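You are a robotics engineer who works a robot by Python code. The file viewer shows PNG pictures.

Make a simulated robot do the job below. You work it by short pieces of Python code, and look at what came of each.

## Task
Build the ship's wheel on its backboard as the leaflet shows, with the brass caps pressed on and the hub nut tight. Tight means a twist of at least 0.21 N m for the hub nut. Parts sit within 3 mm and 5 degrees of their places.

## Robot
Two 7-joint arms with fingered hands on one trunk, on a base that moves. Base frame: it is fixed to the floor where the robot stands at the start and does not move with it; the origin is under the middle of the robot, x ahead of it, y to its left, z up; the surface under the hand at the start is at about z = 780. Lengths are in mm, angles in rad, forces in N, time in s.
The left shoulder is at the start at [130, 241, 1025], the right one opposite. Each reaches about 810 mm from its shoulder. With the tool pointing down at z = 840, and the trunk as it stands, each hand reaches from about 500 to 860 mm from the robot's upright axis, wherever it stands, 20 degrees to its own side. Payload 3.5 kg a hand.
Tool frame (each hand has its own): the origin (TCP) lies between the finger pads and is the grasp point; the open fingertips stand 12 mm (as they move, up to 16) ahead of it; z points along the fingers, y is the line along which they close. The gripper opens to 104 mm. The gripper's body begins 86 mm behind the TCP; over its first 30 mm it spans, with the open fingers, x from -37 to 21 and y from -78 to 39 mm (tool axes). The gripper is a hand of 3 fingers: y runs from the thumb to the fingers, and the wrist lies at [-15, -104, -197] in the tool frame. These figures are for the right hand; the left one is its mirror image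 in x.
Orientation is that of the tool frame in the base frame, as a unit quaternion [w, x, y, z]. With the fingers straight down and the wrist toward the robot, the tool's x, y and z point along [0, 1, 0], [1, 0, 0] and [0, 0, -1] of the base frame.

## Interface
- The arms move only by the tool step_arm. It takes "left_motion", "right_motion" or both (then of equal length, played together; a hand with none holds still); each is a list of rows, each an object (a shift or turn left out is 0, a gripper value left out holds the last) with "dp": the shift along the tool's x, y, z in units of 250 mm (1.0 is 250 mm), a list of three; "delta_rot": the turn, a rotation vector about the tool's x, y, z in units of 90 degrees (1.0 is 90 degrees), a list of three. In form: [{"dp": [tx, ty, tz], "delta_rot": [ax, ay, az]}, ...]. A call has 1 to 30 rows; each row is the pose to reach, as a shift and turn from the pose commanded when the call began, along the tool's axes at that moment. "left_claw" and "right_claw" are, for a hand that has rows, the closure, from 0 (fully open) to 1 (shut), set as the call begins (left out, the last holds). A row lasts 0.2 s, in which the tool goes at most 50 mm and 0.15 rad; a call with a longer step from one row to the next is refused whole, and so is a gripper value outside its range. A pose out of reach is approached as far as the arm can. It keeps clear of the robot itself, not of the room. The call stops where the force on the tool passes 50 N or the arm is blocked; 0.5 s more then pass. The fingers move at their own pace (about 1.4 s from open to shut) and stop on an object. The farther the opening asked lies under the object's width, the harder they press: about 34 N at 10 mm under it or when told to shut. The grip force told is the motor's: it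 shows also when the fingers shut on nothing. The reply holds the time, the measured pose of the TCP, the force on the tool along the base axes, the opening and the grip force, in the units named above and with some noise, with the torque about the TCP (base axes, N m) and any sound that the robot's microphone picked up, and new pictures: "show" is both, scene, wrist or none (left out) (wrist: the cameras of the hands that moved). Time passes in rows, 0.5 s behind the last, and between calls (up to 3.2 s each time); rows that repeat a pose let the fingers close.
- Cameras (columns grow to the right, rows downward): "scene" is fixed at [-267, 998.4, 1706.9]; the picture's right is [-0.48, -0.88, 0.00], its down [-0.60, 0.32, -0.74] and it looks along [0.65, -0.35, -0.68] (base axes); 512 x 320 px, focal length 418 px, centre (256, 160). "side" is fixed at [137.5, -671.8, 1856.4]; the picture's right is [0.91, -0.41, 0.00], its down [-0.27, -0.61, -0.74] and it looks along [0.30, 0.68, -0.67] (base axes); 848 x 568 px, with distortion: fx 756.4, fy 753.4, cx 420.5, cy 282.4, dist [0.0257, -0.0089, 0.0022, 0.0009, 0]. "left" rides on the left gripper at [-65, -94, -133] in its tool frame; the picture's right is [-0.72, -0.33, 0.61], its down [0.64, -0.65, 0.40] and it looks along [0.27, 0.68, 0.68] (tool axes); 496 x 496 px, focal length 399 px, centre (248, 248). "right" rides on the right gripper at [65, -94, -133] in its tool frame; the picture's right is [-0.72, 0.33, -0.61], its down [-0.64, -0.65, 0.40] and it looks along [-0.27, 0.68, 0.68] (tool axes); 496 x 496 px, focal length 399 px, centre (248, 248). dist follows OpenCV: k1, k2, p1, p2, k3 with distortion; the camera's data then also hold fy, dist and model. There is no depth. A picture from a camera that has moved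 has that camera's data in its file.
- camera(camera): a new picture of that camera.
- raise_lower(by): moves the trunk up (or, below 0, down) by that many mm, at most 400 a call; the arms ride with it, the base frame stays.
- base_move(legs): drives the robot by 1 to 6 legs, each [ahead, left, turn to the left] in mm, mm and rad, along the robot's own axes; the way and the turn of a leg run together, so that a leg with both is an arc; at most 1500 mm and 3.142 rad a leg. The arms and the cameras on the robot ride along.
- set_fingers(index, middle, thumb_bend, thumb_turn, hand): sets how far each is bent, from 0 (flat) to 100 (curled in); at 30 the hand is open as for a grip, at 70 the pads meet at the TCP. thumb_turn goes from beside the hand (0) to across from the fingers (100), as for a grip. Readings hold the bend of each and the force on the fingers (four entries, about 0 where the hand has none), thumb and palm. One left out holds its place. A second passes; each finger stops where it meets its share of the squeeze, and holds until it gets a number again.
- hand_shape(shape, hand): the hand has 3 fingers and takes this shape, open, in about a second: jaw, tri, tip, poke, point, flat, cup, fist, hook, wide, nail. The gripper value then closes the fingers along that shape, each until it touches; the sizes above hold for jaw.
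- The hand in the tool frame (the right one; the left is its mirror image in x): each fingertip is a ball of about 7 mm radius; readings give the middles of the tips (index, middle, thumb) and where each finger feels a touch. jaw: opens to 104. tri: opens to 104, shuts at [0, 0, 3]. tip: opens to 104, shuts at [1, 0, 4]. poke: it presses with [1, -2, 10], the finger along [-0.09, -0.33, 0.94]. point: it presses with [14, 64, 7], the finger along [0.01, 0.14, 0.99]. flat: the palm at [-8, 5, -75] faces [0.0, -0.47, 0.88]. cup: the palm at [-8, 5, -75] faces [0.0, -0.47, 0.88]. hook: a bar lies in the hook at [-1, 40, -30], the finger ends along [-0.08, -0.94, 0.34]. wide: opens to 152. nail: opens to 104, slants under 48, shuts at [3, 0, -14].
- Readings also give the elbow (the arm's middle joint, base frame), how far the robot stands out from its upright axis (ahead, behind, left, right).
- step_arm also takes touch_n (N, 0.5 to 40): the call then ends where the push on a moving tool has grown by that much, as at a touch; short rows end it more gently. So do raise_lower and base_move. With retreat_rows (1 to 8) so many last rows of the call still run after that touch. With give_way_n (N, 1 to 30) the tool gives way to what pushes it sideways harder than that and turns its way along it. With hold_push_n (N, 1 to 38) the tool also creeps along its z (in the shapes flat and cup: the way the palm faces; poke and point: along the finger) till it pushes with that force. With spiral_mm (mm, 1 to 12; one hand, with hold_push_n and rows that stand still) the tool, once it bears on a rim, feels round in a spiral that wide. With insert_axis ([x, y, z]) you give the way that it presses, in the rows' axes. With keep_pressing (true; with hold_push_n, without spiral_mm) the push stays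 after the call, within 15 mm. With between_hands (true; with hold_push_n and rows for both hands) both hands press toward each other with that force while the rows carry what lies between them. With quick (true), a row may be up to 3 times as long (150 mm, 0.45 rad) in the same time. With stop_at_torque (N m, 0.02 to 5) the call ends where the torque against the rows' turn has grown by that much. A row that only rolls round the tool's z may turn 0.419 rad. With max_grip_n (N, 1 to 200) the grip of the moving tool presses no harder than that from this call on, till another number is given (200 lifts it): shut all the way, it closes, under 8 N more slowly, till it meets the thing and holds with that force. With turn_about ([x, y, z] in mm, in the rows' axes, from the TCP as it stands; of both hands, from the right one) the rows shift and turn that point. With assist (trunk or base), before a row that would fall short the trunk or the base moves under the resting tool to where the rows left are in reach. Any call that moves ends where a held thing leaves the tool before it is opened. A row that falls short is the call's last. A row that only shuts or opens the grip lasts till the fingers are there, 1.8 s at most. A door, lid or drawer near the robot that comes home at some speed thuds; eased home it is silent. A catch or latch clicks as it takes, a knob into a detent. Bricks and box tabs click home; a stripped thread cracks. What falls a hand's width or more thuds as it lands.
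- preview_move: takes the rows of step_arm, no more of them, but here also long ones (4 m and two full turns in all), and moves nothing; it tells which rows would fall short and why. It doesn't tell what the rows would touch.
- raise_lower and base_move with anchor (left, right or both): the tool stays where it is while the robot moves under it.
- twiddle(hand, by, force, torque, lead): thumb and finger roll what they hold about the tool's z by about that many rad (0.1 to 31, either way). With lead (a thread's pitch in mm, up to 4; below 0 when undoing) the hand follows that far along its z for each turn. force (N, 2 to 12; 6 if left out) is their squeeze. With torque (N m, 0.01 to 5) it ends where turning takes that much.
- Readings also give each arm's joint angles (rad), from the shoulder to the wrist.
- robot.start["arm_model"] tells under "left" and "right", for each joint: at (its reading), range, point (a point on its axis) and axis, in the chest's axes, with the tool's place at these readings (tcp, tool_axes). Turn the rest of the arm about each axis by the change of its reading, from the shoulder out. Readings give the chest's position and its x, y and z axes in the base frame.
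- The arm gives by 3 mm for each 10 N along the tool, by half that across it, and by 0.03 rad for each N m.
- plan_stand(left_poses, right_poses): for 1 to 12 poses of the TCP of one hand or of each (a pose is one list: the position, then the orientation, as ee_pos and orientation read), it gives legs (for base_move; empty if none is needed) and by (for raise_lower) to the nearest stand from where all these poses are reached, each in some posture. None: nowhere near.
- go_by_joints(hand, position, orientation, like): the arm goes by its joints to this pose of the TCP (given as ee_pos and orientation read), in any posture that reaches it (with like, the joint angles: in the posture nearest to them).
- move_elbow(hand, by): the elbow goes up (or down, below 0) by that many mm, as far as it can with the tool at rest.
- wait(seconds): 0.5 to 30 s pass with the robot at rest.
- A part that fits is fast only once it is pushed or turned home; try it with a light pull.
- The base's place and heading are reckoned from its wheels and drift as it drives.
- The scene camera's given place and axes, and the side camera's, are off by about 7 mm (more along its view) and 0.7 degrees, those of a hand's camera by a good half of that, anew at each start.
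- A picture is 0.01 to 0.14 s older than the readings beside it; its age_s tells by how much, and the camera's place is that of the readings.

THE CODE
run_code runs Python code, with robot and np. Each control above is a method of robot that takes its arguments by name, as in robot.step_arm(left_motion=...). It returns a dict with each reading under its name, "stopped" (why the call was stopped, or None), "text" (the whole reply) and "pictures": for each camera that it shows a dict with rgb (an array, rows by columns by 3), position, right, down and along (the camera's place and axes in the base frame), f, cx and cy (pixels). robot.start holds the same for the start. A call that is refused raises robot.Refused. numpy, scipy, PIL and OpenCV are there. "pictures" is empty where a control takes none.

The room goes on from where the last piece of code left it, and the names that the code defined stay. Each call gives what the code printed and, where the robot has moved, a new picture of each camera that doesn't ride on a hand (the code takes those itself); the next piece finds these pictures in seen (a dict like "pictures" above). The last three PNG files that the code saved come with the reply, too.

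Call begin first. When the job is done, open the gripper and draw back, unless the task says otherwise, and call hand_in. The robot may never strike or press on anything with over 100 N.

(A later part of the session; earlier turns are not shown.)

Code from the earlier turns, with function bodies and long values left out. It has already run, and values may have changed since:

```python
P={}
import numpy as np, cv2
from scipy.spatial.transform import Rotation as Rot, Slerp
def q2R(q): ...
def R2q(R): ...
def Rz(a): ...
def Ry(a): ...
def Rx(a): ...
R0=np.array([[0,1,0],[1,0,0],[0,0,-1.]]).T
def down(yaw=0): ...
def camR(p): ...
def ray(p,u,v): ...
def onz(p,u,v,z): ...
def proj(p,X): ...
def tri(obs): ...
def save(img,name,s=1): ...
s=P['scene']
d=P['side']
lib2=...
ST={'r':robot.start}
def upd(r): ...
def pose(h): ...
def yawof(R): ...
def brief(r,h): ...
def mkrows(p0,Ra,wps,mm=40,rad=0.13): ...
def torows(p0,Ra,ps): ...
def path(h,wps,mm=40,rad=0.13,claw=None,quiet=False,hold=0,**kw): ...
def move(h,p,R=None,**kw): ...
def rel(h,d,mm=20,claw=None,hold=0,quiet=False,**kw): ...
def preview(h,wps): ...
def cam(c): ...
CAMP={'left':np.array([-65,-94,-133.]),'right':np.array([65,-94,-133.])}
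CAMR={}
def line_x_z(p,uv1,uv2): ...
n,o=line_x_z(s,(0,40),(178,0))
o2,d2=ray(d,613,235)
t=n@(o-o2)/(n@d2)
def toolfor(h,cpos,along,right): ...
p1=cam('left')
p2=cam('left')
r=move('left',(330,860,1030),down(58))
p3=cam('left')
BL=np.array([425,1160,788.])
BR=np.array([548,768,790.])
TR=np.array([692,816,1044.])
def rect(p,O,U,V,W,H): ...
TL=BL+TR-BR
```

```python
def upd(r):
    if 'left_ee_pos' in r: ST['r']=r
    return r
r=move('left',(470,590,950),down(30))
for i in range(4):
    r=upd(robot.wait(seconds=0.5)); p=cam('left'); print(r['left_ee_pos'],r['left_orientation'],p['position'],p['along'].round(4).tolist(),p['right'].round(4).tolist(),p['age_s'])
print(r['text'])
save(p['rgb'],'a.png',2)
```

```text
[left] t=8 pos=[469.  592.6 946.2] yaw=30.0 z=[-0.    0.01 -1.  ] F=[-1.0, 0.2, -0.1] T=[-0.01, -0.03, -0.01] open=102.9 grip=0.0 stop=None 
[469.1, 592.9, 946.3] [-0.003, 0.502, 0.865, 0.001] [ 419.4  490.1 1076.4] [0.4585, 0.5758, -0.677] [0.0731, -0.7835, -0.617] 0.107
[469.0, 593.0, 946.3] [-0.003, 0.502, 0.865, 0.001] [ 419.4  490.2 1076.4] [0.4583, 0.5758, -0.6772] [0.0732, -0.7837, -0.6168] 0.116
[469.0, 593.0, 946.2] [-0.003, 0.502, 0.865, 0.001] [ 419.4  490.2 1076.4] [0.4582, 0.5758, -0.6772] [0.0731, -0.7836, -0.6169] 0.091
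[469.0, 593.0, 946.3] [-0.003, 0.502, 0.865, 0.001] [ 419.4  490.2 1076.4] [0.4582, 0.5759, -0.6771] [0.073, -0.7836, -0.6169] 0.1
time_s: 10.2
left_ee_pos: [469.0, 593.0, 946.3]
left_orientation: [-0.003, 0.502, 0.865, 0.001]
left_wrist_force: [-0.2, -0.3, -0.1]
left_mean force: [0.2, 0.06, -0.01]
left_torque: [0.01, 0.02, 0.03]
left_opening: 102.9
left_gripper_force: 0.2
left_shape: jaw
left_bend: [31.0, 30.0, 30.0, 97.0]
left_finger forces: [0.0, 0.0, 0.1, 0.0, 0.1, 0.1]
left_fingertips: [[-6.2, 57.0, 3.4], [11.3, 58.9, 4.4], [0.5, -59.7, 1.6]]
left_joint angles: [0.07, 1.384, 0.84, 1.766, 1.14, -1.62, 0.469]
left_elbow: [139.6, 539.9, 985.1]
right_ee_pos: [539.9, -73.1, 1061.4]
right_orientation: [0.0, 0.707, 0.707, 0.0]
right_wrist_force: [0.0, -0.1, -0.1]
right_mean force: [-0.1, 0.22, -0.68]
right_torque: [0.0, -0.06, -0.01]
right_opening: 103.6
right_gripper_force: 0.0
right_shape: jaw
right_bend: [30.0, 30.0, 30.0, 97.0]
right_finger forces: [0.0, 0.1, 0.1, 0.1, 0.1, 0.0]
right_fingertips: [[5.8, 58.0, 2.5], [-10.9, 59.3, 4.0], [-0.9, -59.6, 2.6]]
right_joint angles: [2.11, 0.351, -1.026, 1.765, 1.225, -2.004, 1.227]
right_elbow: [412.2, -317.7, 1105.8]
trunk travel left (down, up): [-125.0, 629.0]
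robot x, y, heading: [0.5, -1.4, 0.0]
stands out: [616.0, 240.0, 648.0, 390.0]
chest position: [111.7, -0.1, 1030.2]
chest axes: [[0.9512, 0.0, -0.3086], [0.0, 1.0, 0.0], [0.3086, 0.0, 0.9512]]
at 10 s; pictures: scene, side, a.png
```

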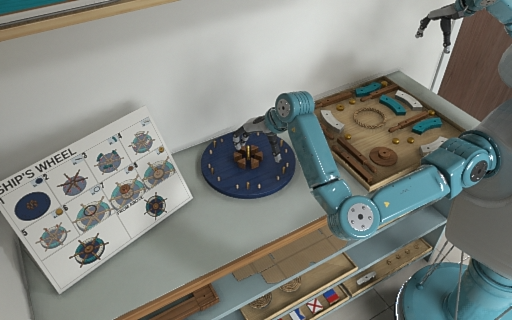

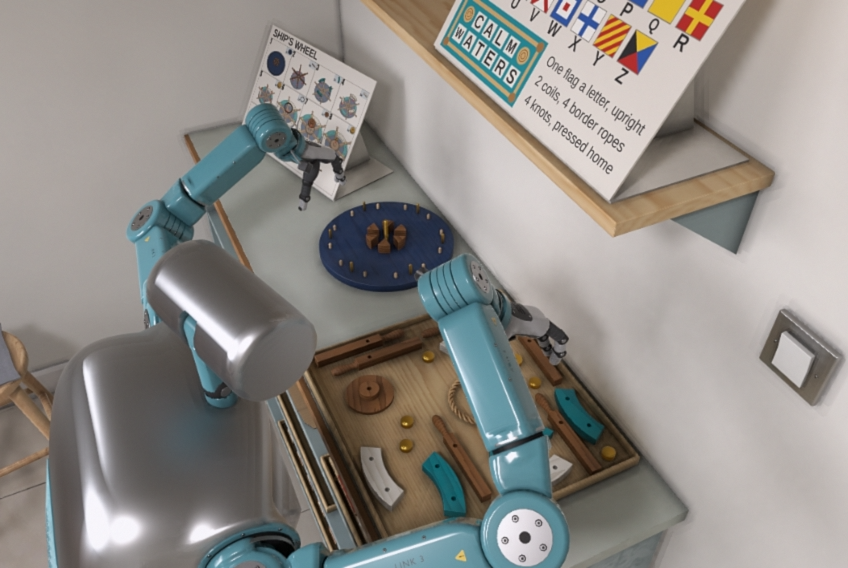

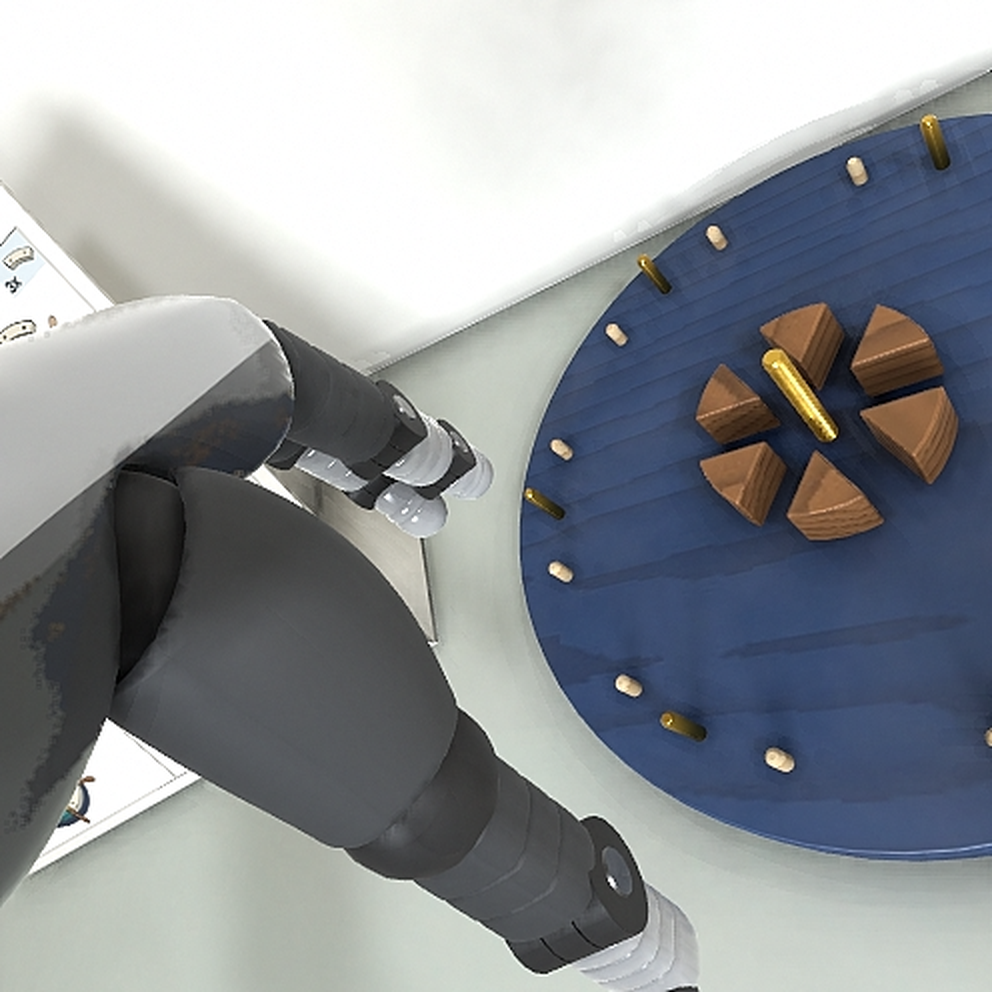

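```python
lib3=r'''
from scipy.optimize import least_squares
AM=robot.start['arm_model']
def chest(r=None):
    r=r or ST['r']; C=np.array(r['chest axes']).T; u,s_,vt=np.linalg.svd(C); return np.array(r['chest position'],float),u@vt
def _rot(a,t):
    K=np.array([[0,-a[2],a[1]],[a[2],0,-a[0]],[-a[1],a[0],0]]); return np.eye(3)+np.sin(t)*K+(1-np.cos(t))*K@K
_M={h:dict(at=np.array(AM[h]['at']),pt=np.array(AM[h]['point']),ax=np.array(AM[h]['axis'])/np.linalg.norm(AM[h]['axis'],axis=1)[:,None],tcp=np.array(AM[h]['tcp']),R=np.array(AM[h]['tool_axes']).T,lo=np.array(AM[h]['range'])[:,0],hi=np.array(AM[h]['range'])[:,1]) for h in AM}
def fk(h,q,ch=None):
    m=_M[h]; c,C=ch or chest(); R=C.copy(); t=c.copy(); pts=[];axs=[]
    for i in range(7):
        pts.append(R@m['pt'][i]+t); axs.append(R@m['ax'][i])
        Ri=_rot(m['ax'][i],q[i]-m['at'][i]); t=t+R@(m['pt'][i]-Ri@m['pt'][i]); R=R@Ri
    return R@m['tcp']+t,R@m['R'],np.array(pts),np.array(axs)
def ik(h,p,R,q0,ch=None,margin=0.08,it=60):
    m=_M[h]; q=np.array(q0,float); lo=m['lo']+margin; hi=m['hi']-margin; lo[3]=0.35
    for k in range(it):
        t,Rt,pts,axs=fk(h,q,ch)
        e=np.r_[(p-t)/300,Rot.from_matrix(R@Rt.T).as_rotvec()]
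        if np.linalg.norm(e)<2e-3: return q,True
        J=np.vstack([np.cross(axs,t-pts).T/300,axs.T])
        dq=J.T@np.linalg.solve(J@J.T+2e-3*np.eye(6),e)
        sat=((q<=lo+1e-6)&(dq<0))|((q>=hi-1e-6)&(dq>0))
        if sat.any():
            J[:,sat]=0; dq=J.T@np.linalg.solve(J@J.T+2e-3*np.eye(6),e)
        dq*=min(1,0.4/max(1e-9,np.abs(dq).max())); q=np.clip(q+dq,lo,hi)
    return q,False
def viewpose(h,X,R,dist,uv):
    dcam=np.array([(uv[0]-248)/399.1,(uv[1]-248)/399.1,1]);dcam/=np.linalg.norm(dcam)
    c=np.array(X,float)-R@CAMR[h]@dcam*dist
    return c-R@CAMP[h]
def goto(h,p,R=None,tol=0.5,**kw):
    if R is None: R=pose(h)[1]
    r=move(h,p,R,quiet=True,**kw)
    for i in range(2):
        if r['stopped']: break
        e=np.linalg.norm(pose(h)[0]-p); a=np.linalg.norm(Rot.from_matrix(R@pose(h)[1].T).as_rotvec())
        if (e<tol and a<0.006) or e>12: break
        r=move(h,p,R,quiet=True,hold=1)
    return r
'''
open('lib3.py','w').write(lib3); exec(lib3)
print(fk('left',ST['r']['left_joint angles'])[0],pose('left')[0])
BC=np.array([603,553,797.])
views=[]
for R,dist,uv in [(down(60),340,(350,230)),(down(30),360,(345,230)),(down(0),360,(345,230)),(down(-30),360,(345,230)),(down(-55),360,(345,230)),(Ry(20)@down(0),360,(345,230)),(Rx(-25)@down(10),360,(345,230)),(Ry(25)@Rx(-20)@down(30),330,(360,250))]:
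    t=viewpose('left',BC,R,dist,uv); views.append((t,R))
    print(t,ik('left',t,R,ST['r']['left_joint angles'])[1],preview('left',[(t,R)])['text'][:200])
```

```text
[469.47 593.79 945.78] [469.  593.  946.3]
[506.7  477.66 932.73] True every row is in reach
left fingertips at the last pose, as now bent (base frame): [[540.0, 525.0, 930.0], [526.0, 535.0, 929.0], [477.0, 427.0, 931.0]]
[471.76 525.   946.68] True every row is in reach
left fingertips at the last pose, as now bent (base frame): [[524.0, 549.0, 944.0], [517.0, 565.0, 943.0], [420.0, 496.0, 945.0]]
[475.34 594.38 946.68] True every row is in reach
left fingertips at the last pose, as now bent (base frame): [[532.0, 589.0, 944.0], [534.0, 606.0, 943.0], [415.0, 595.0, 945.0]]
[513.13 652.66 946.68] True every row is in reach
left fingertips at the last pose, as now bent (base frame): [[559.0, 620.0, 944.0], [569.0, 634.0, 943.0], [460.0, 683.0, 945.0]]
[563.67 681.3  946.68] False left hand would fall short: row 1 (row 1: the arm is stretched; short by 43.0 mm and 0.471 rad; no clear posture reaches the last pose from here; it does with the base 141.0 mm ahead and 141.0 to the 
[534.24 594.38 981.32] True every row is in reach
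left fingertips at the last pose, as now bent (base frame): [[586.0, 590.0, 959.0], [588.0, 607.0, 957.0], [477.0, 595.0, 1000.0]]
[470.1  633.1  924.81] True every row is in reach
left fingertips at the last pose, as now bent (base frame): [[527.0, 636.0, 920.0], [526.0, 651.0, 912.0], [411.0, 623.0, 927.0]]
[567.01 590.45 960.5 ] False left hand would fall short: row 1 (row 1: the arm is stretched; short by 8.0 mm and 0.052 rad; no clear posture reaches the last pose from here; it does with the base 100.0 mm ahead and 0.0 to the lef
at 10 s; pictures: scene, side
```

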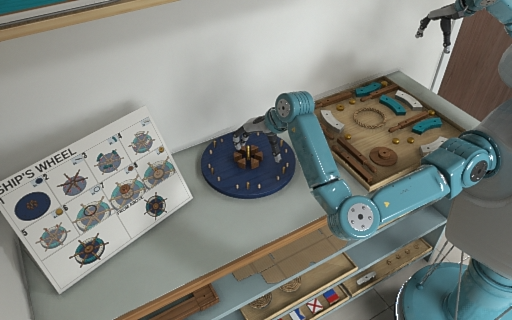

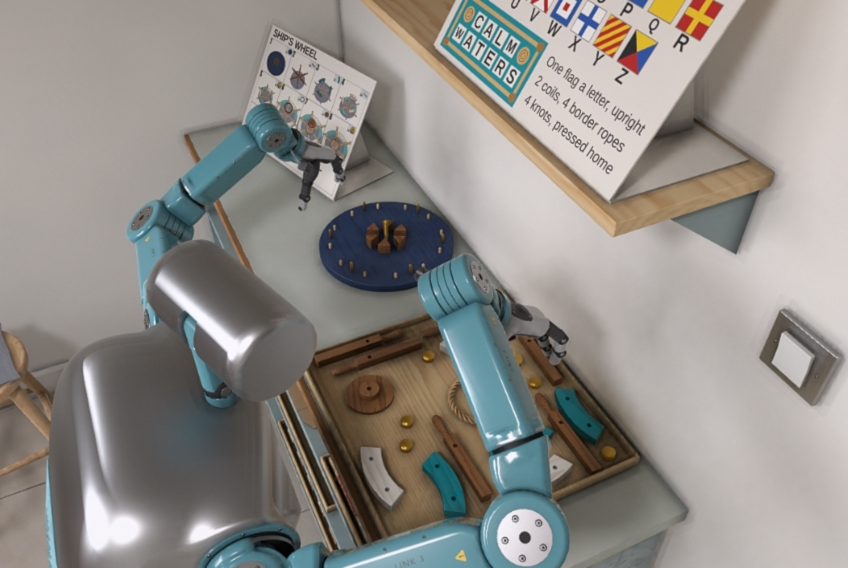

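```python
V=[p]
vs=[views[i] for i in (0,1,2,3,5,6)]
vs.append((viewpose('left',BC,down(85),330,(360,240))+[0,0,0],down(85)))
vs.append((viewpose('left',BC,Ry(20)@Rx(-20)@down(45),330,(360,250)),Ry(20)@Rx(-20)@down(45)))
for t,R in vs:
    if 'every row' not in preview('left',[(t,R)])['text']: print('skip',t); continue
    r=goto('left',t,R); r=upd(robot.wait(seconds=0.5)); brief(r,'left'); V.append(cam('left'))
ims=[v['rgb'] for v in V]; ims+=[np.zeros_like(ims[0])]*(9-len(ims))
save(np.vstack([np.hstack(ims[i*3:i*3+3]) for i in range(3)]),'a.png')
```

```text
[left] t=13 pos=[505.7 475.2 932.7] yaw=60.1 z=[-0.01  0.01 -1.  ] F=[0.8, -0.3, -0.6] T=[0.01, 0.01, 0.02] open=102.9 grip=0.1 stop=None 
[left] t=16 pos=[471.8 524.8 947.3] yaw=29.8 z=[ 0. -0. -1.] F=[-0.6, 0.7, 0.3] T=[-0.03, -0.01, -0.02] open=102.9 grip=0.1 stop=None 
[left] t=20 pos=[475.8 594.8 947.8] yaw=0.0 z=[-0.01  0.   -1.  ] F=[0.6, -0.8, 0.4] T=[0.01, 0.02, -0.01] open=102.9 grip=0.0 stop=None 
[left] t=23 pos=[512.6 652.4 946.3] yaw=-29.7 z=[ 0. -0. -1.] F=[0.8, 0.0, 1.2] T=[0.06, 0.01, -0.04] open=102.9 grip=0.1 stop=None 
[left] t=26 pos=[533.5 593.4 979.1] yaw=-0.2 z=[-0.34  0.   -0.94] F=[0.0, 0.5, -0.1] T=[0.0, 0.01, 0.01] open=102.9 grip=0.0 stop=None 
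[left] t=29 pos=[469.9 633.7 924.6] yaw=9.2 z=[ 0.   -0.42 -0.91] F=[0.5, -0.2, -0.4] T=[0.02, -0.02, -0.02] open=102.9 grip=0.1 stop=None 
[left] t=34 pos=[548.6 458.6 932. ] yaw=85.0 z=[ 0. -0. -1.] F=[0.3, -0.1, -0.5] T=[0.03, -0.01, -0.02] open=102.9 grip=0.0 stop=None 
[left] t=37 pos=[561.6 565.3 964.7] yaw=49.1 z=[-0.33 -0.34 -0.88] F=[1.2, -0.2, 0.2] T=[0.0, 0.03, 0.02] open=102.9 grip=0.0 stop=None
at 37 s; pictures: scene, side, a.png
```

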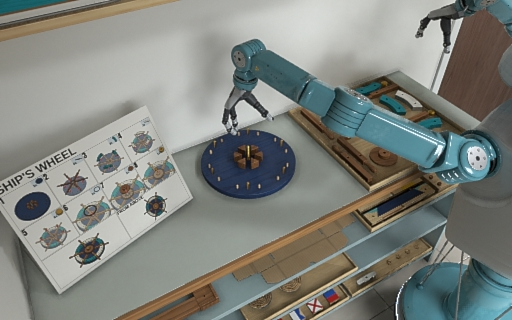

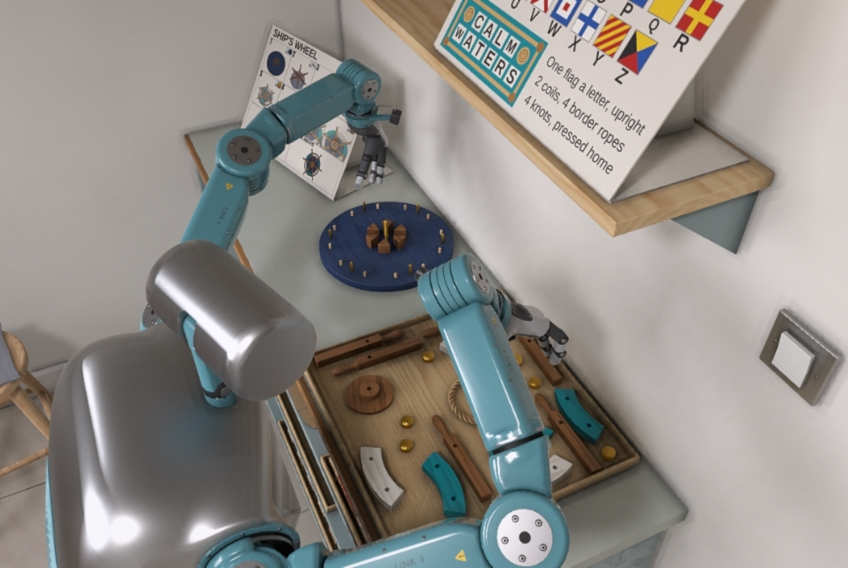

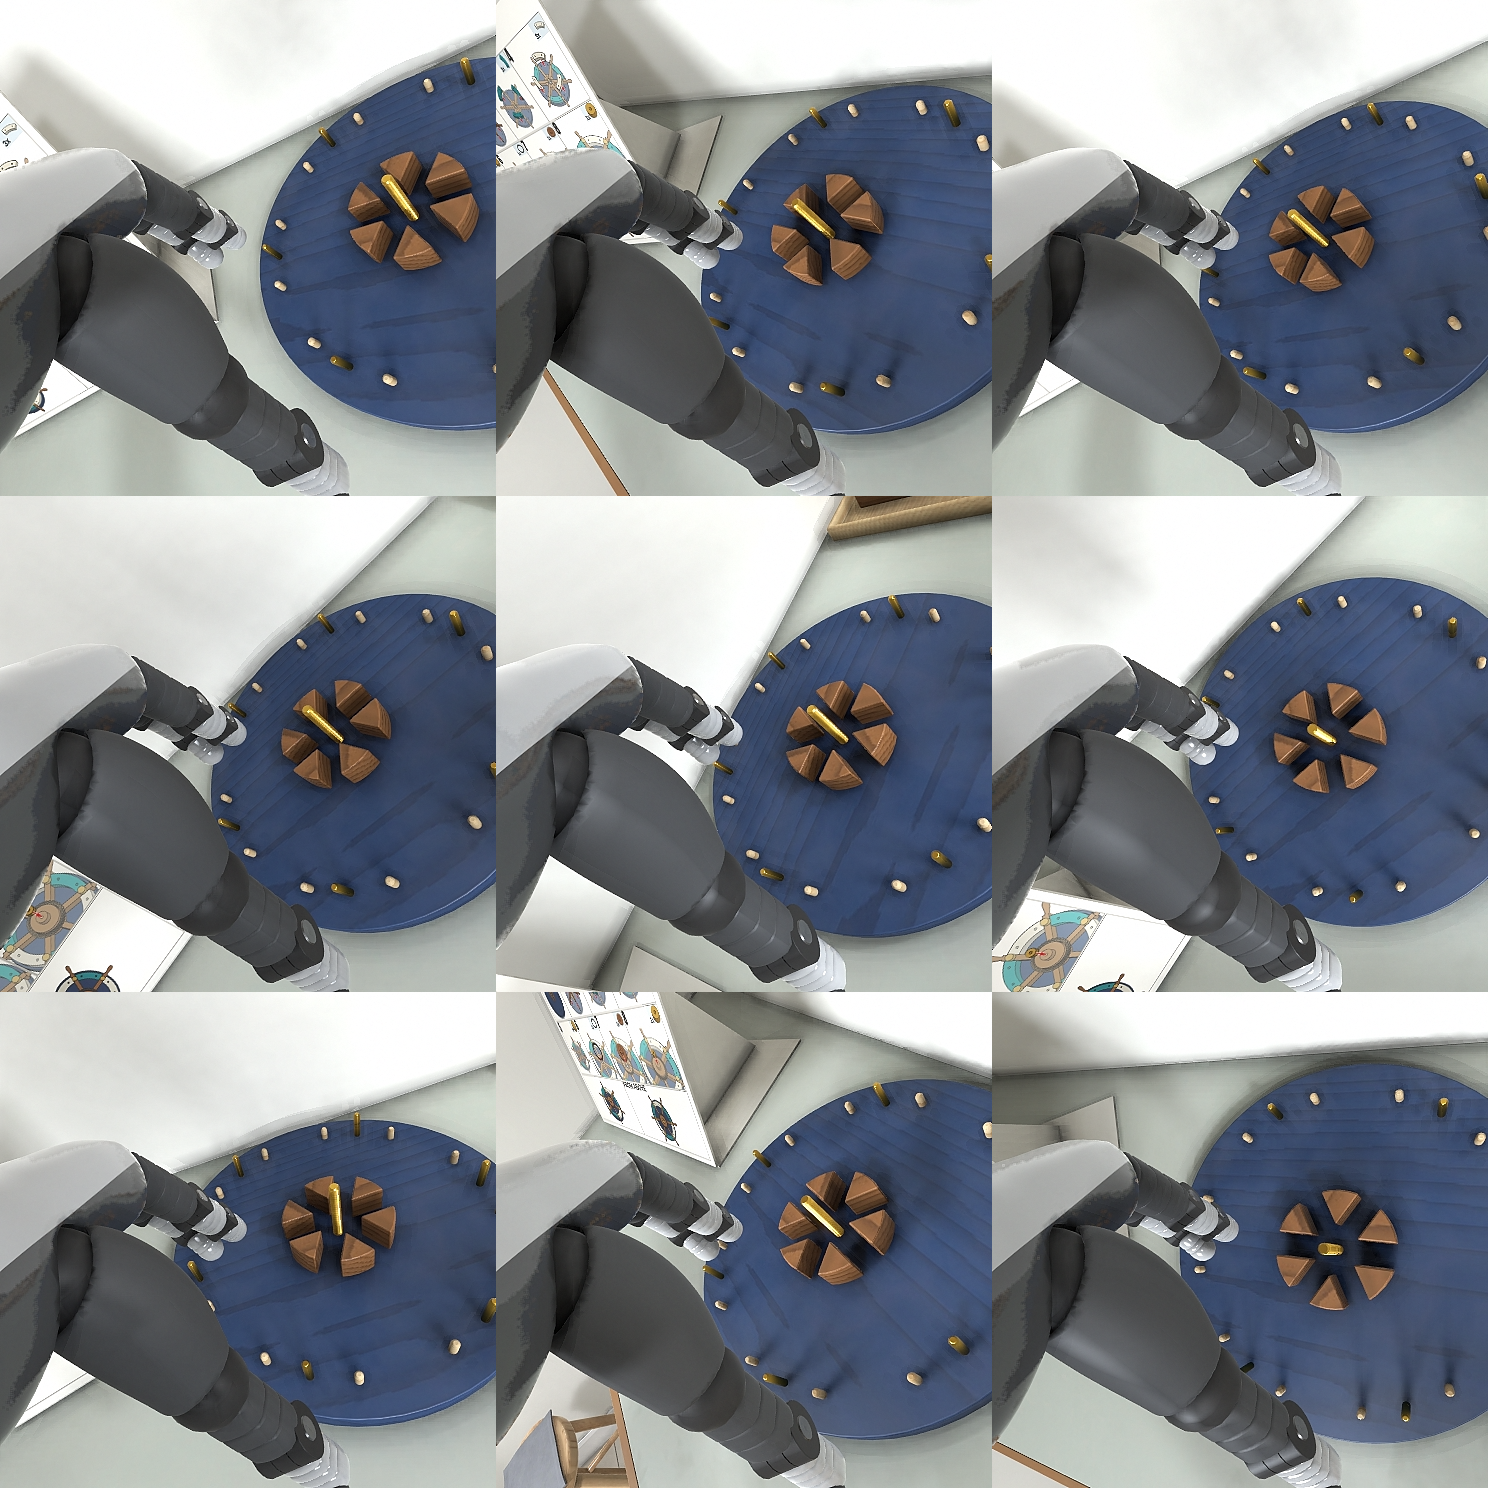

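```python
from scipy import ndimage as ndi
def dowel_blobs(p):
    im=p['rgb'].astype(float); R_,G_,B_=im[...,0],im[...,1],im[...,2]
    m=(R_>120)&(R_-B_>2)&(B_>0.55*R_)&(G_>0.72*R_)
    blue=(B_-R_>15)
    lab,n=ndi.label(m); out=[]
    for i,sl in enumerate(ndi.find_objects(lab),1):
        a=(lab==i); ar=a.sum()
        if ar<25 or ar>900: continue
        a=ndi.binary_fill_holes(a)
        ring=ndi.binary_dilation(a,iterations=4)&~ndi.binary_dilation(a,iterations=2)
        if blue[ring].mean()<0.8: continue
        ys,xs=np.nonzero(a)
        if xs.min()<2 or ys.min()<2 or xs.max()>493 or ys.max()>493: continue
        if (B_[a].mean()/R_[a].mean())<0.68: continue
        out.append((xs.mean(),ys.mean(),ar))
    return out
D=[dowel_blobs(v) for v in V]
for v,dd in zip(V,D):
    X=np.array([onz(v,a,b,801) for a,b,c in dd]); 
    print(len(dd),[(round(np.hypot(*(x[:2]-BC[:2]))),round(np.degrees(np.arctan2(x[1]-BC[1],x[0]-BC[0])))) for x in X])
```

```text
7 [(115, -9), (121, 23), (128, 53), (134, 82), (138, 110), (140, 137), (138, 164)]
10 [(115, -8), (122, 24), (131, 54), (112, -42), (137, 82), (142, 136), (118, -108), (139, 163), (125, -140), (133, -169)]
10 [(112, -42), (115, -9), (122, 23), (113, -76), (129, 53), (140, 109), (125, -139), (141, 136), (132, -169), (138, 163)]
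10 [(115, -75), (113, -42), (117, -9), (119, -108), (122, 23), (135, 81), (132, -168), (139, 109), (137, 164), (139, 136)]
8 [(118, -109), (113, -76), (111, -42), (115, -9), (129, 54), (135, 82), (141, 136), (140, 110)]
10 [(112, -42), (113, -76), (115, -8), (118, -109), (122, 23), (136, 82), (133, -169), (140, 109), (138, 163), (141, 136)]
8 [(118, -9), (114, -42), (123, 23), (116, -75), (129, 53), (132, -168), (139, 136), (137, 164)]
7 [(124, 23), (131, 53), (137, 81), (140, 109), (138, 163), (132, -169), (118, -108)]
5 [(115, -9), (121, 23), (128, 53), (112, -43), (140, 110)]
at 37 s; pictures: none, as the robot has not moved
```

```python
def dowel_model(c,yaw,r,da,z):
    a=np.radians([yaw+30+60*k+s_*da for k in range(6) for s_ in (-1,1)])
    return np.stack([c[0]+r*np.cos(a),c[1]+r*np.sin(a),np.full(12,z)],1)
def corrected(p,x):
    q=dict(p); C=camR(p); q['position']=p['position']+C@x[:3]; C2=C@Rot.from_rotvec(x[3:6]).as_matrix()
    q['right'],q['down'],q['along']=C2.T; 
    if len(x)>6: q['f']=p['f']*(1+x[6])
    return q
M0=dowel_model((591,563),0,126,15,801)
obs=[]
for vi,(v,dd) in enumerate(zip(V,D)):
    for a,b,c in dd:
        x=onz(v,a,b,801); k=np.argmin(np.linalg.norm(M0-x,axis=1)); obs.append((vi,k,a,b))
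def res(x,nf=6):
    M=dowel_model(x[:2],x[2],x[3],x[4],x[5]); cs=[corrected(v,x[6:]) for v in V]
    return np.r_[np.concatenate([proj(cs[vi],M[k])[0]-(a,b) for vi,k,a,b in obs]),x[6:9]/20]
for extra in ([],[0.]):
    sol=least_squares(res,[591,563,0,126,15,801,0,0,0,0,0,0]+extra,x_scale='jac'); rr=res(sol.x)[:-3].reshape(-1,2)
    sd=np.sqrt(np.diag(np.linalg.inv(sol.jac.T@sol.jac)))*rr.std()
    print(sol.x[:9],np.degrees(sol.x[9:12]),sol.x[12:]*100,'rms',rr.std(),'sd',sd[:9])
    print([rr[[o[0]==i for o in obs]].mean(0).round(2).tolist() for i in range(len(V))])
    if not extra: solL=sol.x.copy()
```

```text
[593.71 564.29   2.51 123.48  15.   803.41   0.57  -0.43   6.32] [-0.1  -0.06 -0.43] [] rms 0.5800698301693238 sd [0.11 0.11 0.16 0.37 0.03 0.29 0.63 0.63 1.04]
[[-0.11, -0.35], [0.83, -0.62], [-0.25, -0.59], [-0.3, 1.01], [-0.25, -0.45], [0.52, -0.06], [0.05, 0.48], [-0.79, 0.77], [-0.05, -0.18]]
[593.71 564.28   2.51 123.51  15.   803.38   0.47  -0.36   5.61] [-0.09 -0.04 -0.43] [0.22] rms 0.579427961410693 sd [0.11 0.11 0.16 0.37 0.03 0.29 0.65 0.64 1.53]
[[-0.1, -0.35], [0.83, -0.61], [-0.24, -0.58], [-0.3, 1.01], [-0.25, -0.45], [0.52, -0.06], [0.05, 0.47], [-0.78, 0.78], [-0.06, -0.18]]
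at 37 s; pictures: none, as the robot has not moved
```

```python
CORR={'left':solL[6:12].copy(),'right':np.zeros(6)}
def cam(c):
    r=robot.camera(camera=c); p=dict(r['pictures'][c])
    if c in('left','right'):
        C=camR(p); p['Rt']=C@CAMR[c].T; p['tcp'],p['Rt_read']=pose(c); p['raw']=dict(p); p=corrected(p,CORR[c])
    return p
Vc=[corrected(v,CORR['left']) for v in V]
def ortho(p,c,z,half=150,s=4,grid=10,lab=50,marks=None):
    # top view: picture up = +x, picture left = +y
    hx,hy=(half,half) if np.isscalar(half) else half
    H=int(2*hx*s);W=int(2*hy*s)
    a,b=np.meshgrid(np.arange(W),np.arange(H))
    X=np.stack([c[0]+hx-b.ravel()/s,c[1]+hy-a.ravel()/s,np.full(W*H,z)],1)
    uv=proj(p,X); uv[((X-p['position'])@p['along'])<10]=-10
    uv=uv.reshape(H,W,2).astype(np.float32)
    im=cv2.remap(p['rgb'],uv[...,0],uv[...,1],cv2.INTER_CUBIC)
    if grid:
        for x in np.arange(np.ceil((c[0]-hx)/grid)*grid,c[0]+hx,grid):
            for y in np.arange(np.ceil((c[1]-hy)/grid)*grid,c[1]+hy,grid):
                cv2.circle(im,(int(round((c[1]+hy-y)*s)),int(round((c[0]+hx-x)*s))),2 if (x%lab==0 and y%lab==0) else 0,(255,0,255),-1)
        for x in np.arange(np.ceil((c[0]-hx)/lab)*lab,c[0]+hx,lab): cv2.putText(im,'%d'%x,(2,int((c[0]+hx-x)*s)+4),0,0.45,(255,0,0),1)
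        for y in np.arange(np.ceil((c[1]-hy)/lab)*lab,c[1]+hy,lab): cv2.putText(im,'%d'%y,(int((c[1]+hy-y)*s)-14,12),0,0.45,(255,0,0),1)
    for m in (marks or []):
        m=np.atleast_2d(m); pts=np.stack([(c[1]+hy-m[:,1])*s,(c[0]+hx-m[:,0])*s],1)
        if len(m)==1: cv2.drawMarker(im,tuple(int(round(t)) for t in pts[0]),(0,255,0),0,9,1)
        else: cv2.polylines(im,[np.round(pts*16).astype(np.int32)],True,(0,255,0),1,cv2.LINE_AA,4)
    return im
def side_ortho(p,c,hw=12,z0=785,z1=865,s=8):
    dd=np.array(c[:2])-p['position'][:2]; dd/=np.linalg.norm(dd); u=np.array([dd[1],-dd[0]])
    H=int((z1-z0)*s);W=int(2*hw*s); a,b=np.meshgrid(np.arange(W),np.arange(H)); t=a.ravel()/s-hw
    X=np.stack([c[0]+u[0]*t,c[1]+u[1]*t,z1-b.ravel()/s],1); uv=proj(p,X).reshape(H,W,2).astype(np.float32)
    im=cv2.remap(p['rgb'],uv[...,0],uv[...,1],cv2.INTER_CUBIC)
    for z in range(int(np.ceil(z0/5)*5),int(z1),5):
        y=int((z1-z)*s); cv2.line(im,(0,y),(10,y),(255,0,255),1); cv2.circle(im,(W//2,y),1,(255,0,255),-1)
        if z%10==0: cv2.putText(im,str(z),(12,y+4),0,0.4,(255,255,255),1)
    return im
B=dict(c=solL[:2].copy(),yaw=solL[2])
def bp(r,a,z=0): 
    t=np.radians(a+B['yaw']); return np.array([B['c'][0]+r*np.cos(t),B['c'][1]+r*np.sin(t),z])
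save(np.hstack([side_ortho(Vc[6],B['c']),side_ortho(Vc[0],B['c']),side_ortho(Vc[6],bp(123.5,30)),side_ortho(Vc[6],bp(123.5,-30)),side_ortho(Vc[0],bp(123.5,90)),side_ortho(Vc[0],bp(123.5,150)),side_ortho(Vc[6],bp(123.5,15)),side_ortho(Vc[0],bp(123.5,165))]),'a.png')
save(np.hstack([ortho(Vc[i],B['c'],816,50,6,marks=[bp(0,0)]) for i in (8,5,0)]),'b.png')
```

```text
at 37 s; pictures: a.png, b.png
```

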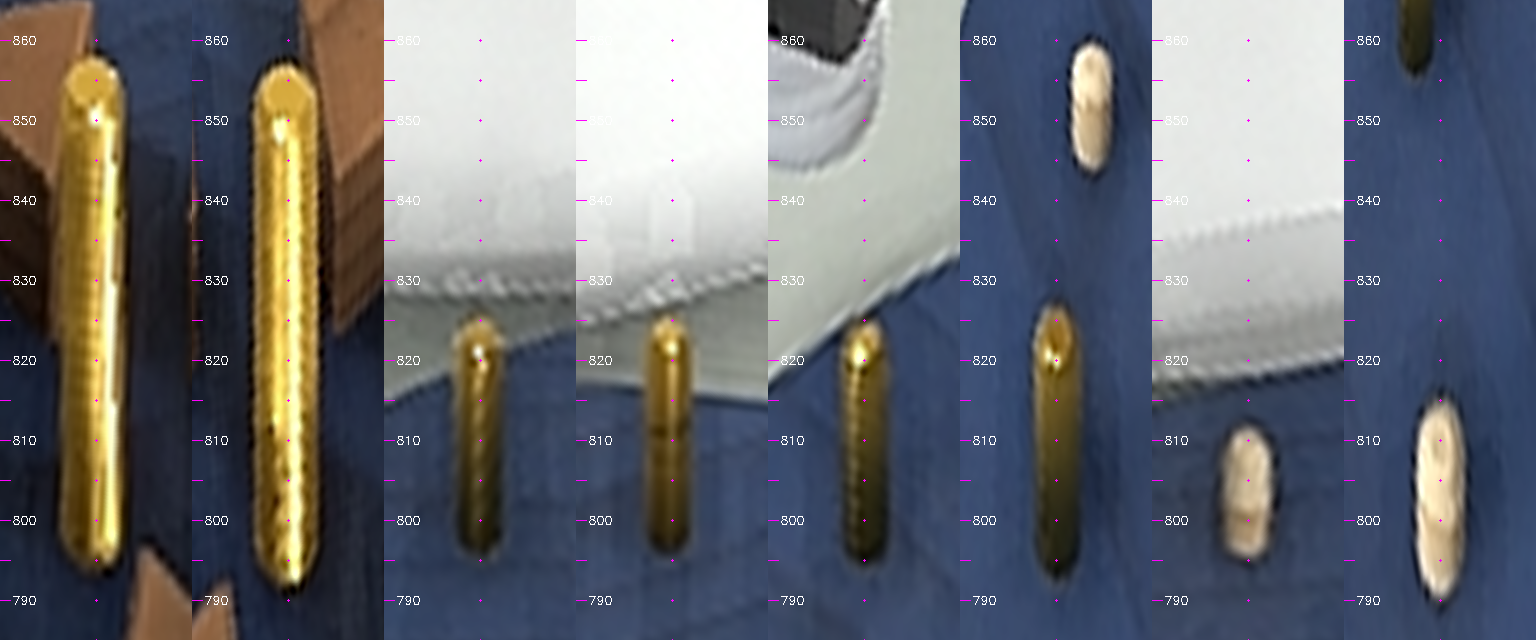

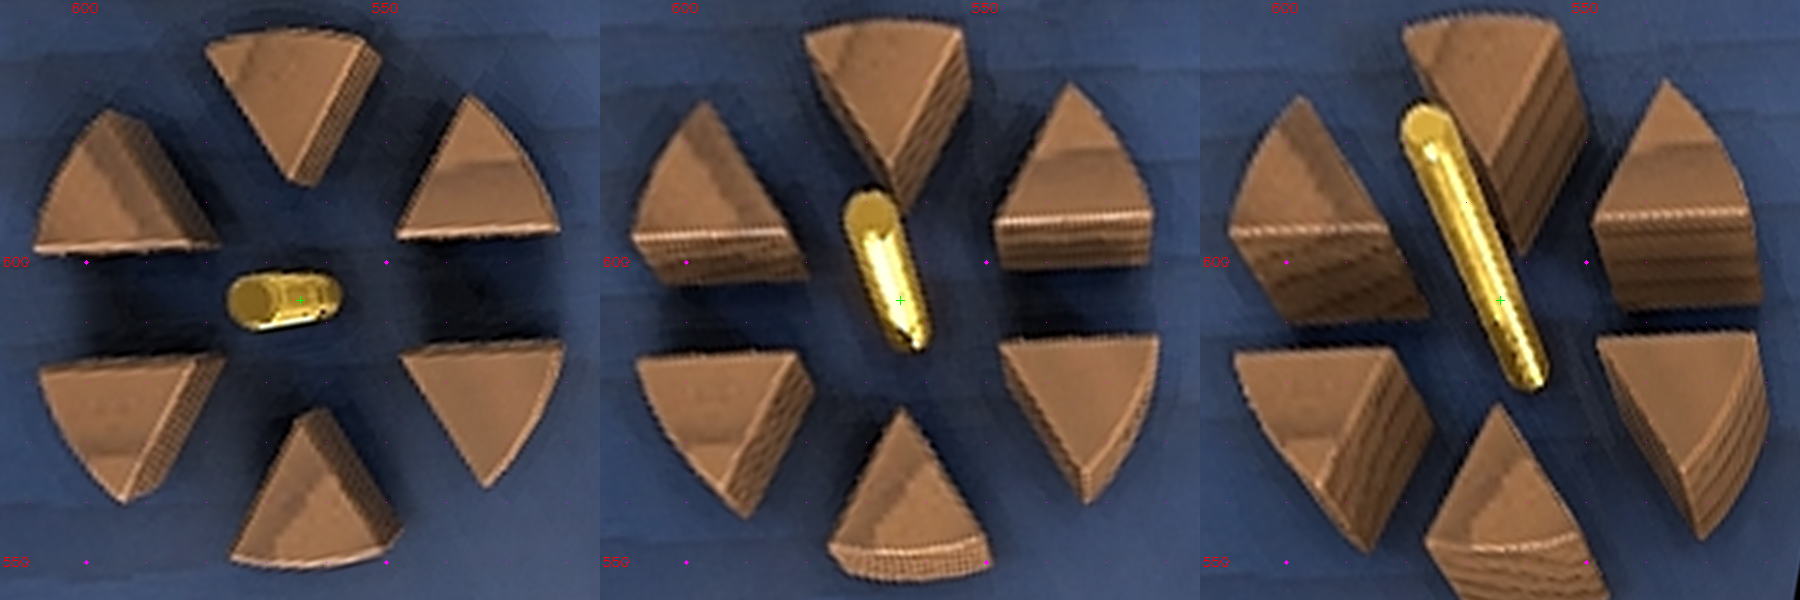

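```python
print(preview('right',[((430,-400,1050),down(-10))])['text'][:100])
r=goto('right',(430,-400,1050),down(-10)); brief(r,'right')
def steep(h,yaw,t=28):
    sg=1 if h=='left' else -1
    return Rz(yaw)@Rot.from_rotvec(np.radians(t)*np.array([-sg*0.15,1,0])/1.011).as_matrix()@R0
T=[]
for X,yaw in [((640,190,790),0),((450,190,790),0),((450,10,790),-25),((620,20,790),-25)]:
    for tt in (25,18,10):
        R=steep('left',yaw,tt); t=viewpose('left',X,R,380,(360,240))
        ok='every row' in preview('left',[(t,R)])['text']; print(X,tt,t,ok)
        if ok: break
    if not ok: continue
    r=goto('left',t,R); r=upd(robot.wait(seconds=0.5)); brief(r,'left'); T.append(cam('left'))
ims=[v['rgb'] for v in T]; ims+=[np.zeros_like(ims[0])]*(4-len(ims))
save(np.vstack([np.hstack(ims[i*2:i*2+2]) for i in range(2)]),'a.png',1.5)
```

```text
every row is in reach
right fingertips at the last pose, as now bent (base frame): [[488.0, -405.0, 
[right] t=40 pos=[ 431.2 -398.6 1049.6] yaw=-10.1 z=[ 0.    0.01 -1.  ] F=[0.2, -0.8, -0.5] T=[-0.02, 0.01, -0.01] open=103.6 grip=0.0 stop=None 
(640, 190, 790) 25 [596.69 246.95 999.17] True
[left] t=45 pos=[ 598.1  245.7 1000.5] yaw=-1.1 z=[-0.42 -0.06 -0.91] F=[0.2, 0.0, -0.5] T=[0.02, -0.04, 0.03] open=102.9 grip=0.0 stop=None 
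(450, 190, 790) 25 [406.69 246.95 999.17] True
[left] t=48 pos=[406.1 246.5 999.5] yaw=-1.4 z=[-0.42 -0.06 -0.91] F=[-0.5, 0.7, -0.7] T=[0.0, 0.02, -0.03] open=102.9 grip=0.2 stop=None 
(450, 10, 790) 25 [434.81  79.92 999.17] False
(450, 10, 790) 18 [410.61  87.08 993.42] True
[left] t=51 pos=[410.4  85.1 994.4] yaw=-25.2 z=[-0.3   0.09 -0.95] F=[-1.1, -0.5, -0.9] T=[0.0, -0.01, 0.01] open=102.9 grip=0.0 stop=None 
(620, 20, 790) 25 [604.81  89.92 999.17] False
(620, 20, 790) 18 [580.61  97.08 993.42] False
(620, 20, 790) 10 [554.01 104.94 983.14] True
[left] t=54 pos=[556.8 104.3 984.3] yaw=-25.1 z=[-0.17  0.05 -0.98] F=[-0.2, -0.3, -0.5] T=[0.0, -0.02, 0.02] open=102.9 grip=0.1 stop=None
at 54 s; pictures: scene, side, a.png
```

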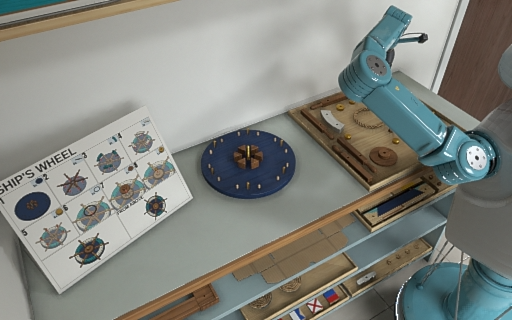

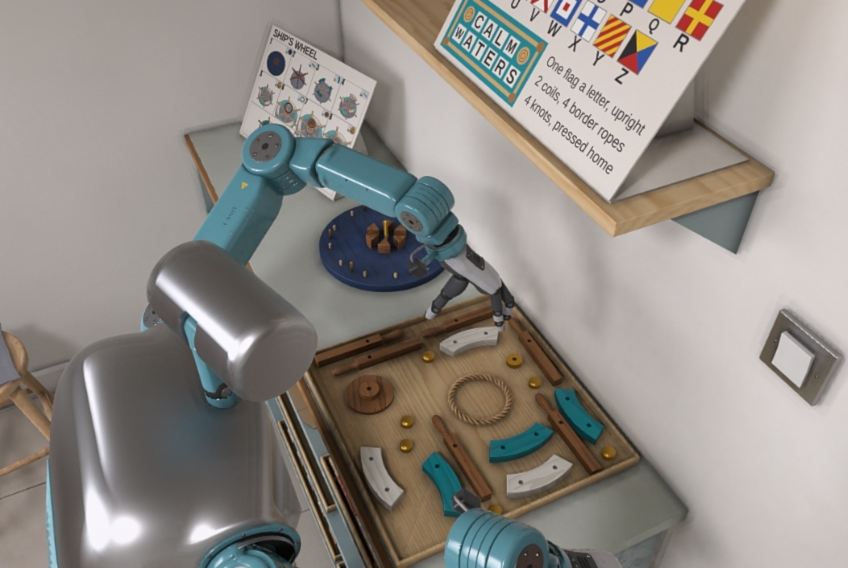

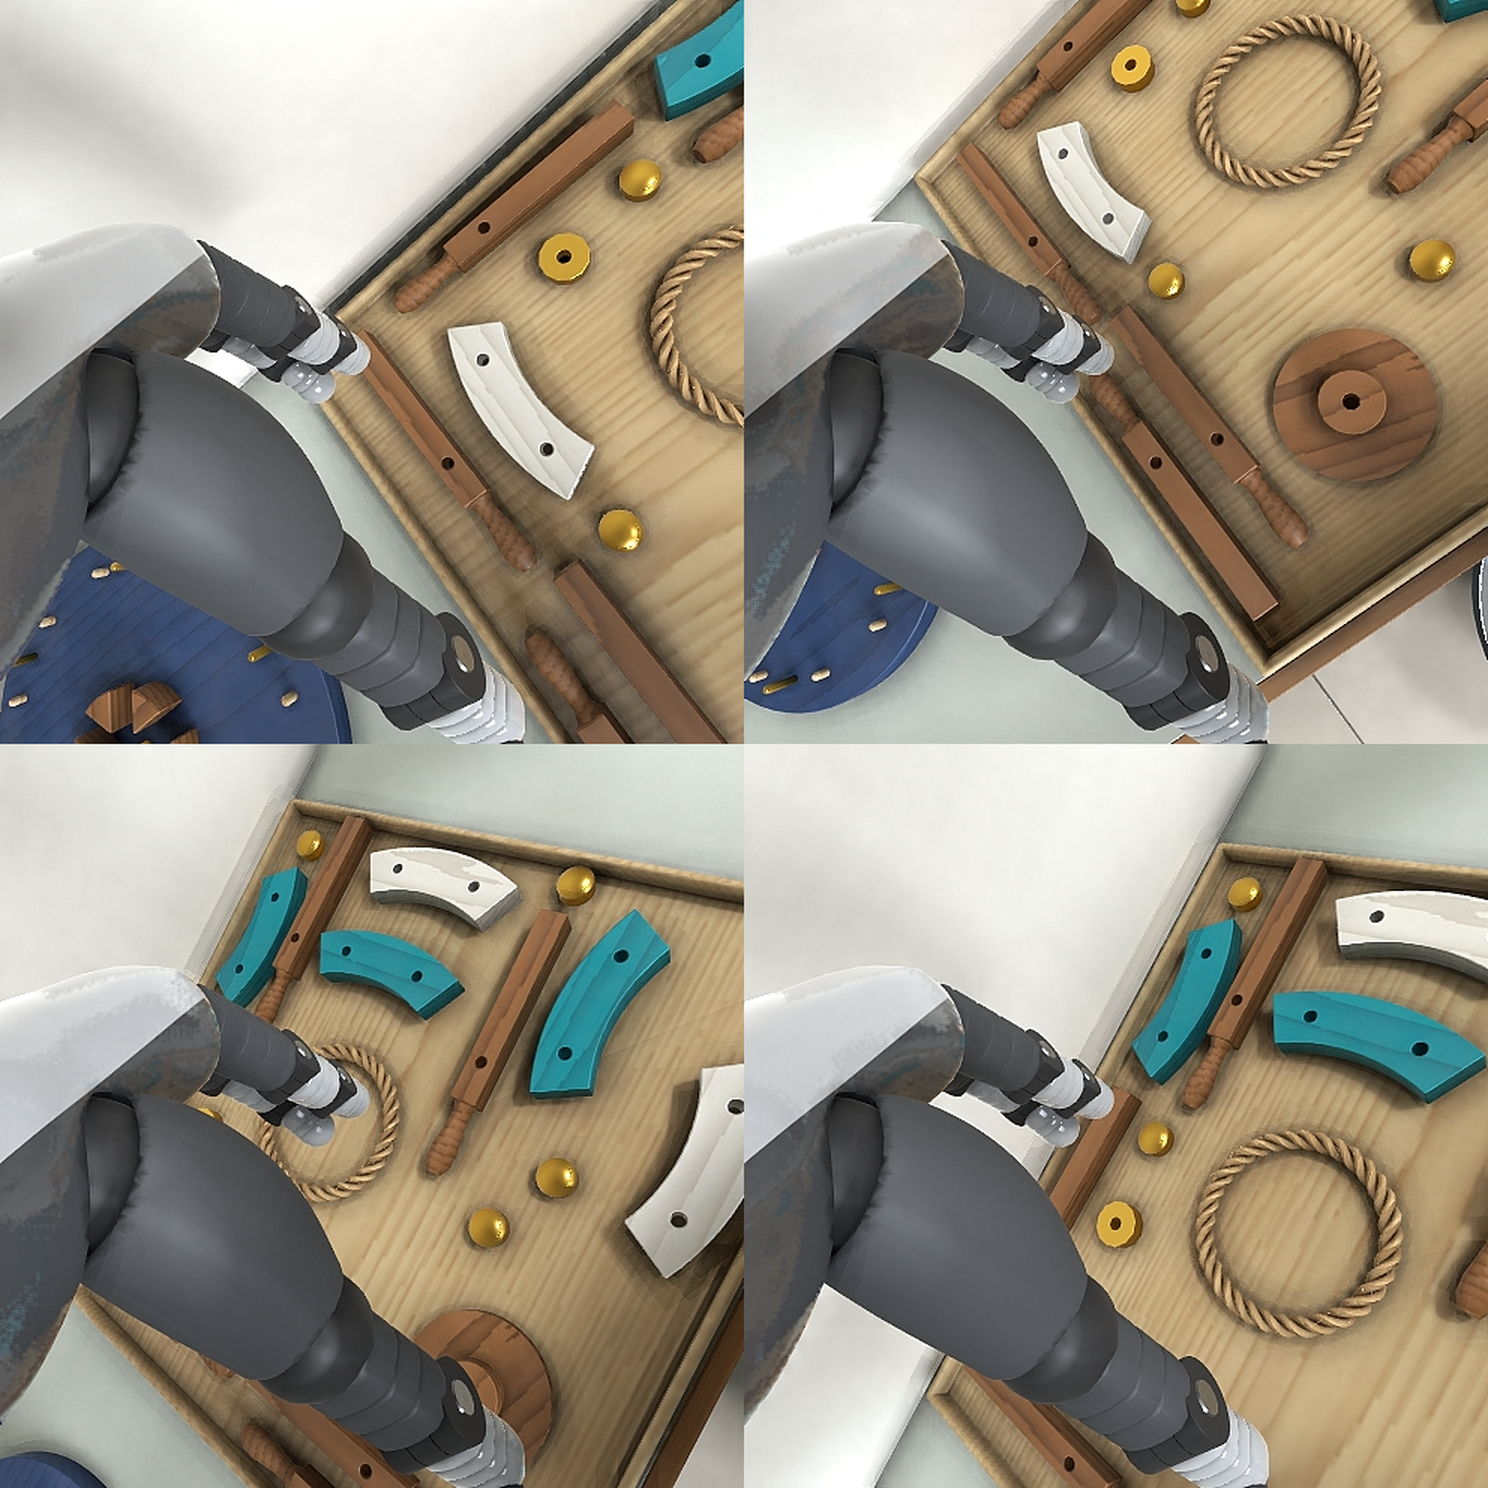

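```python
def px(i,u,v): return (T[i],(u-744*(i%2))/1.5-0.17,(v-744*(i//2))/1.5-0.17)
for n,o in {'spokeA':[px(0,484,228),px(1,1068,46)],'spokeB':[px(0,447,463),px(1,1033,242),px(3,1068,1464)],'w1':[px(0,483,360),px(1,1063,153)],'w2':[px(0,547,449),px(1,1108,218)],
 'nut':[px(0,564,257),px(1,1131,65),px(3,1116,1223)],'spokeF':[px(2,294,937),px(3,1237,1000)],'spokeD':[px(1,1217,439),px(2,365,1471)],'t1':[px(2,345,950),px(3,1311,1016)],'t2':[px(2,416,975),px(3,1419,1049)],
 'cap':[px(0,620,530),px(1,1165,281)],'cap2':[px(0,640,180),px(3,1157,1138)],'tray corner':[px(2,293,800),px(3,1221,844)],'tray c2':[px(0,322,403),px(1,916,178),px(3,930,1392)]}.items(): print(n,tri(o))
save(np.hstack([ortho(T[0],(670,160),804,(130,140),3),ortho(T[3],(670,-10),804,(130,140),3)]),'a.png')
save(np.hstack([ortho(T[1],(470,160),804,(150,140),3),ortho(T[2],(470,-10),804,(150,140),3)]),'b.png')
```

```text
spokeA (array([728.5 , 163.69, 799.52]), [0.2277721928889594, 0.22777219288892928])
spokeB (array([626.2 , 270.36, 797.88]), [0.4533943426054479, 0.6269694205489136, 0.9523523489280346])
w1 (array([661.95, 214.61, 800.15]), [0.3662751584628397, 0.3662751584628113])
w2 (array([597.7 , 217.56, 799.93]), [0.11810122097896933, 0.11810122097895016])
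nut (array([684.19, 138.66, 790.98]), [0.850764540845941, 0.1140704263592793, 0.9520455263702824])
spokeF (array([685.88, -28.67, 793.96]), [0.8439807282786256, 0.8439807282785703])
spokeD (array([433.45, 247.53, 798.7 ]), [0.9250311354100882, 0.9250311354101388])
t1 (array([633.52, -33.51, 794.74]), [0.7586522785047062, 0.7586522785047234])
t2 (array([569.57, -35.74, 791.77]), [0.4602704930793463, 0.4602704930792945])
cap (array([540.25, 214.29, 787.62]), [0.06390794176971003, 0.06390794176977113])
cap2 (array([694.  ,  76.14, 783.66]), [0.6041604704886597, 0.6041604704886204])
tray corner (array([ 772.45, -141.81,  785.03]), [1.491599137422791, 1.491599137422584])
tray c2 (array([704.06, 297.99, 836.5 ]), [12.095831080485434, 6.272791563093637, 16.419275286659083])
at 54 s; pictures: a.png, b.png
```

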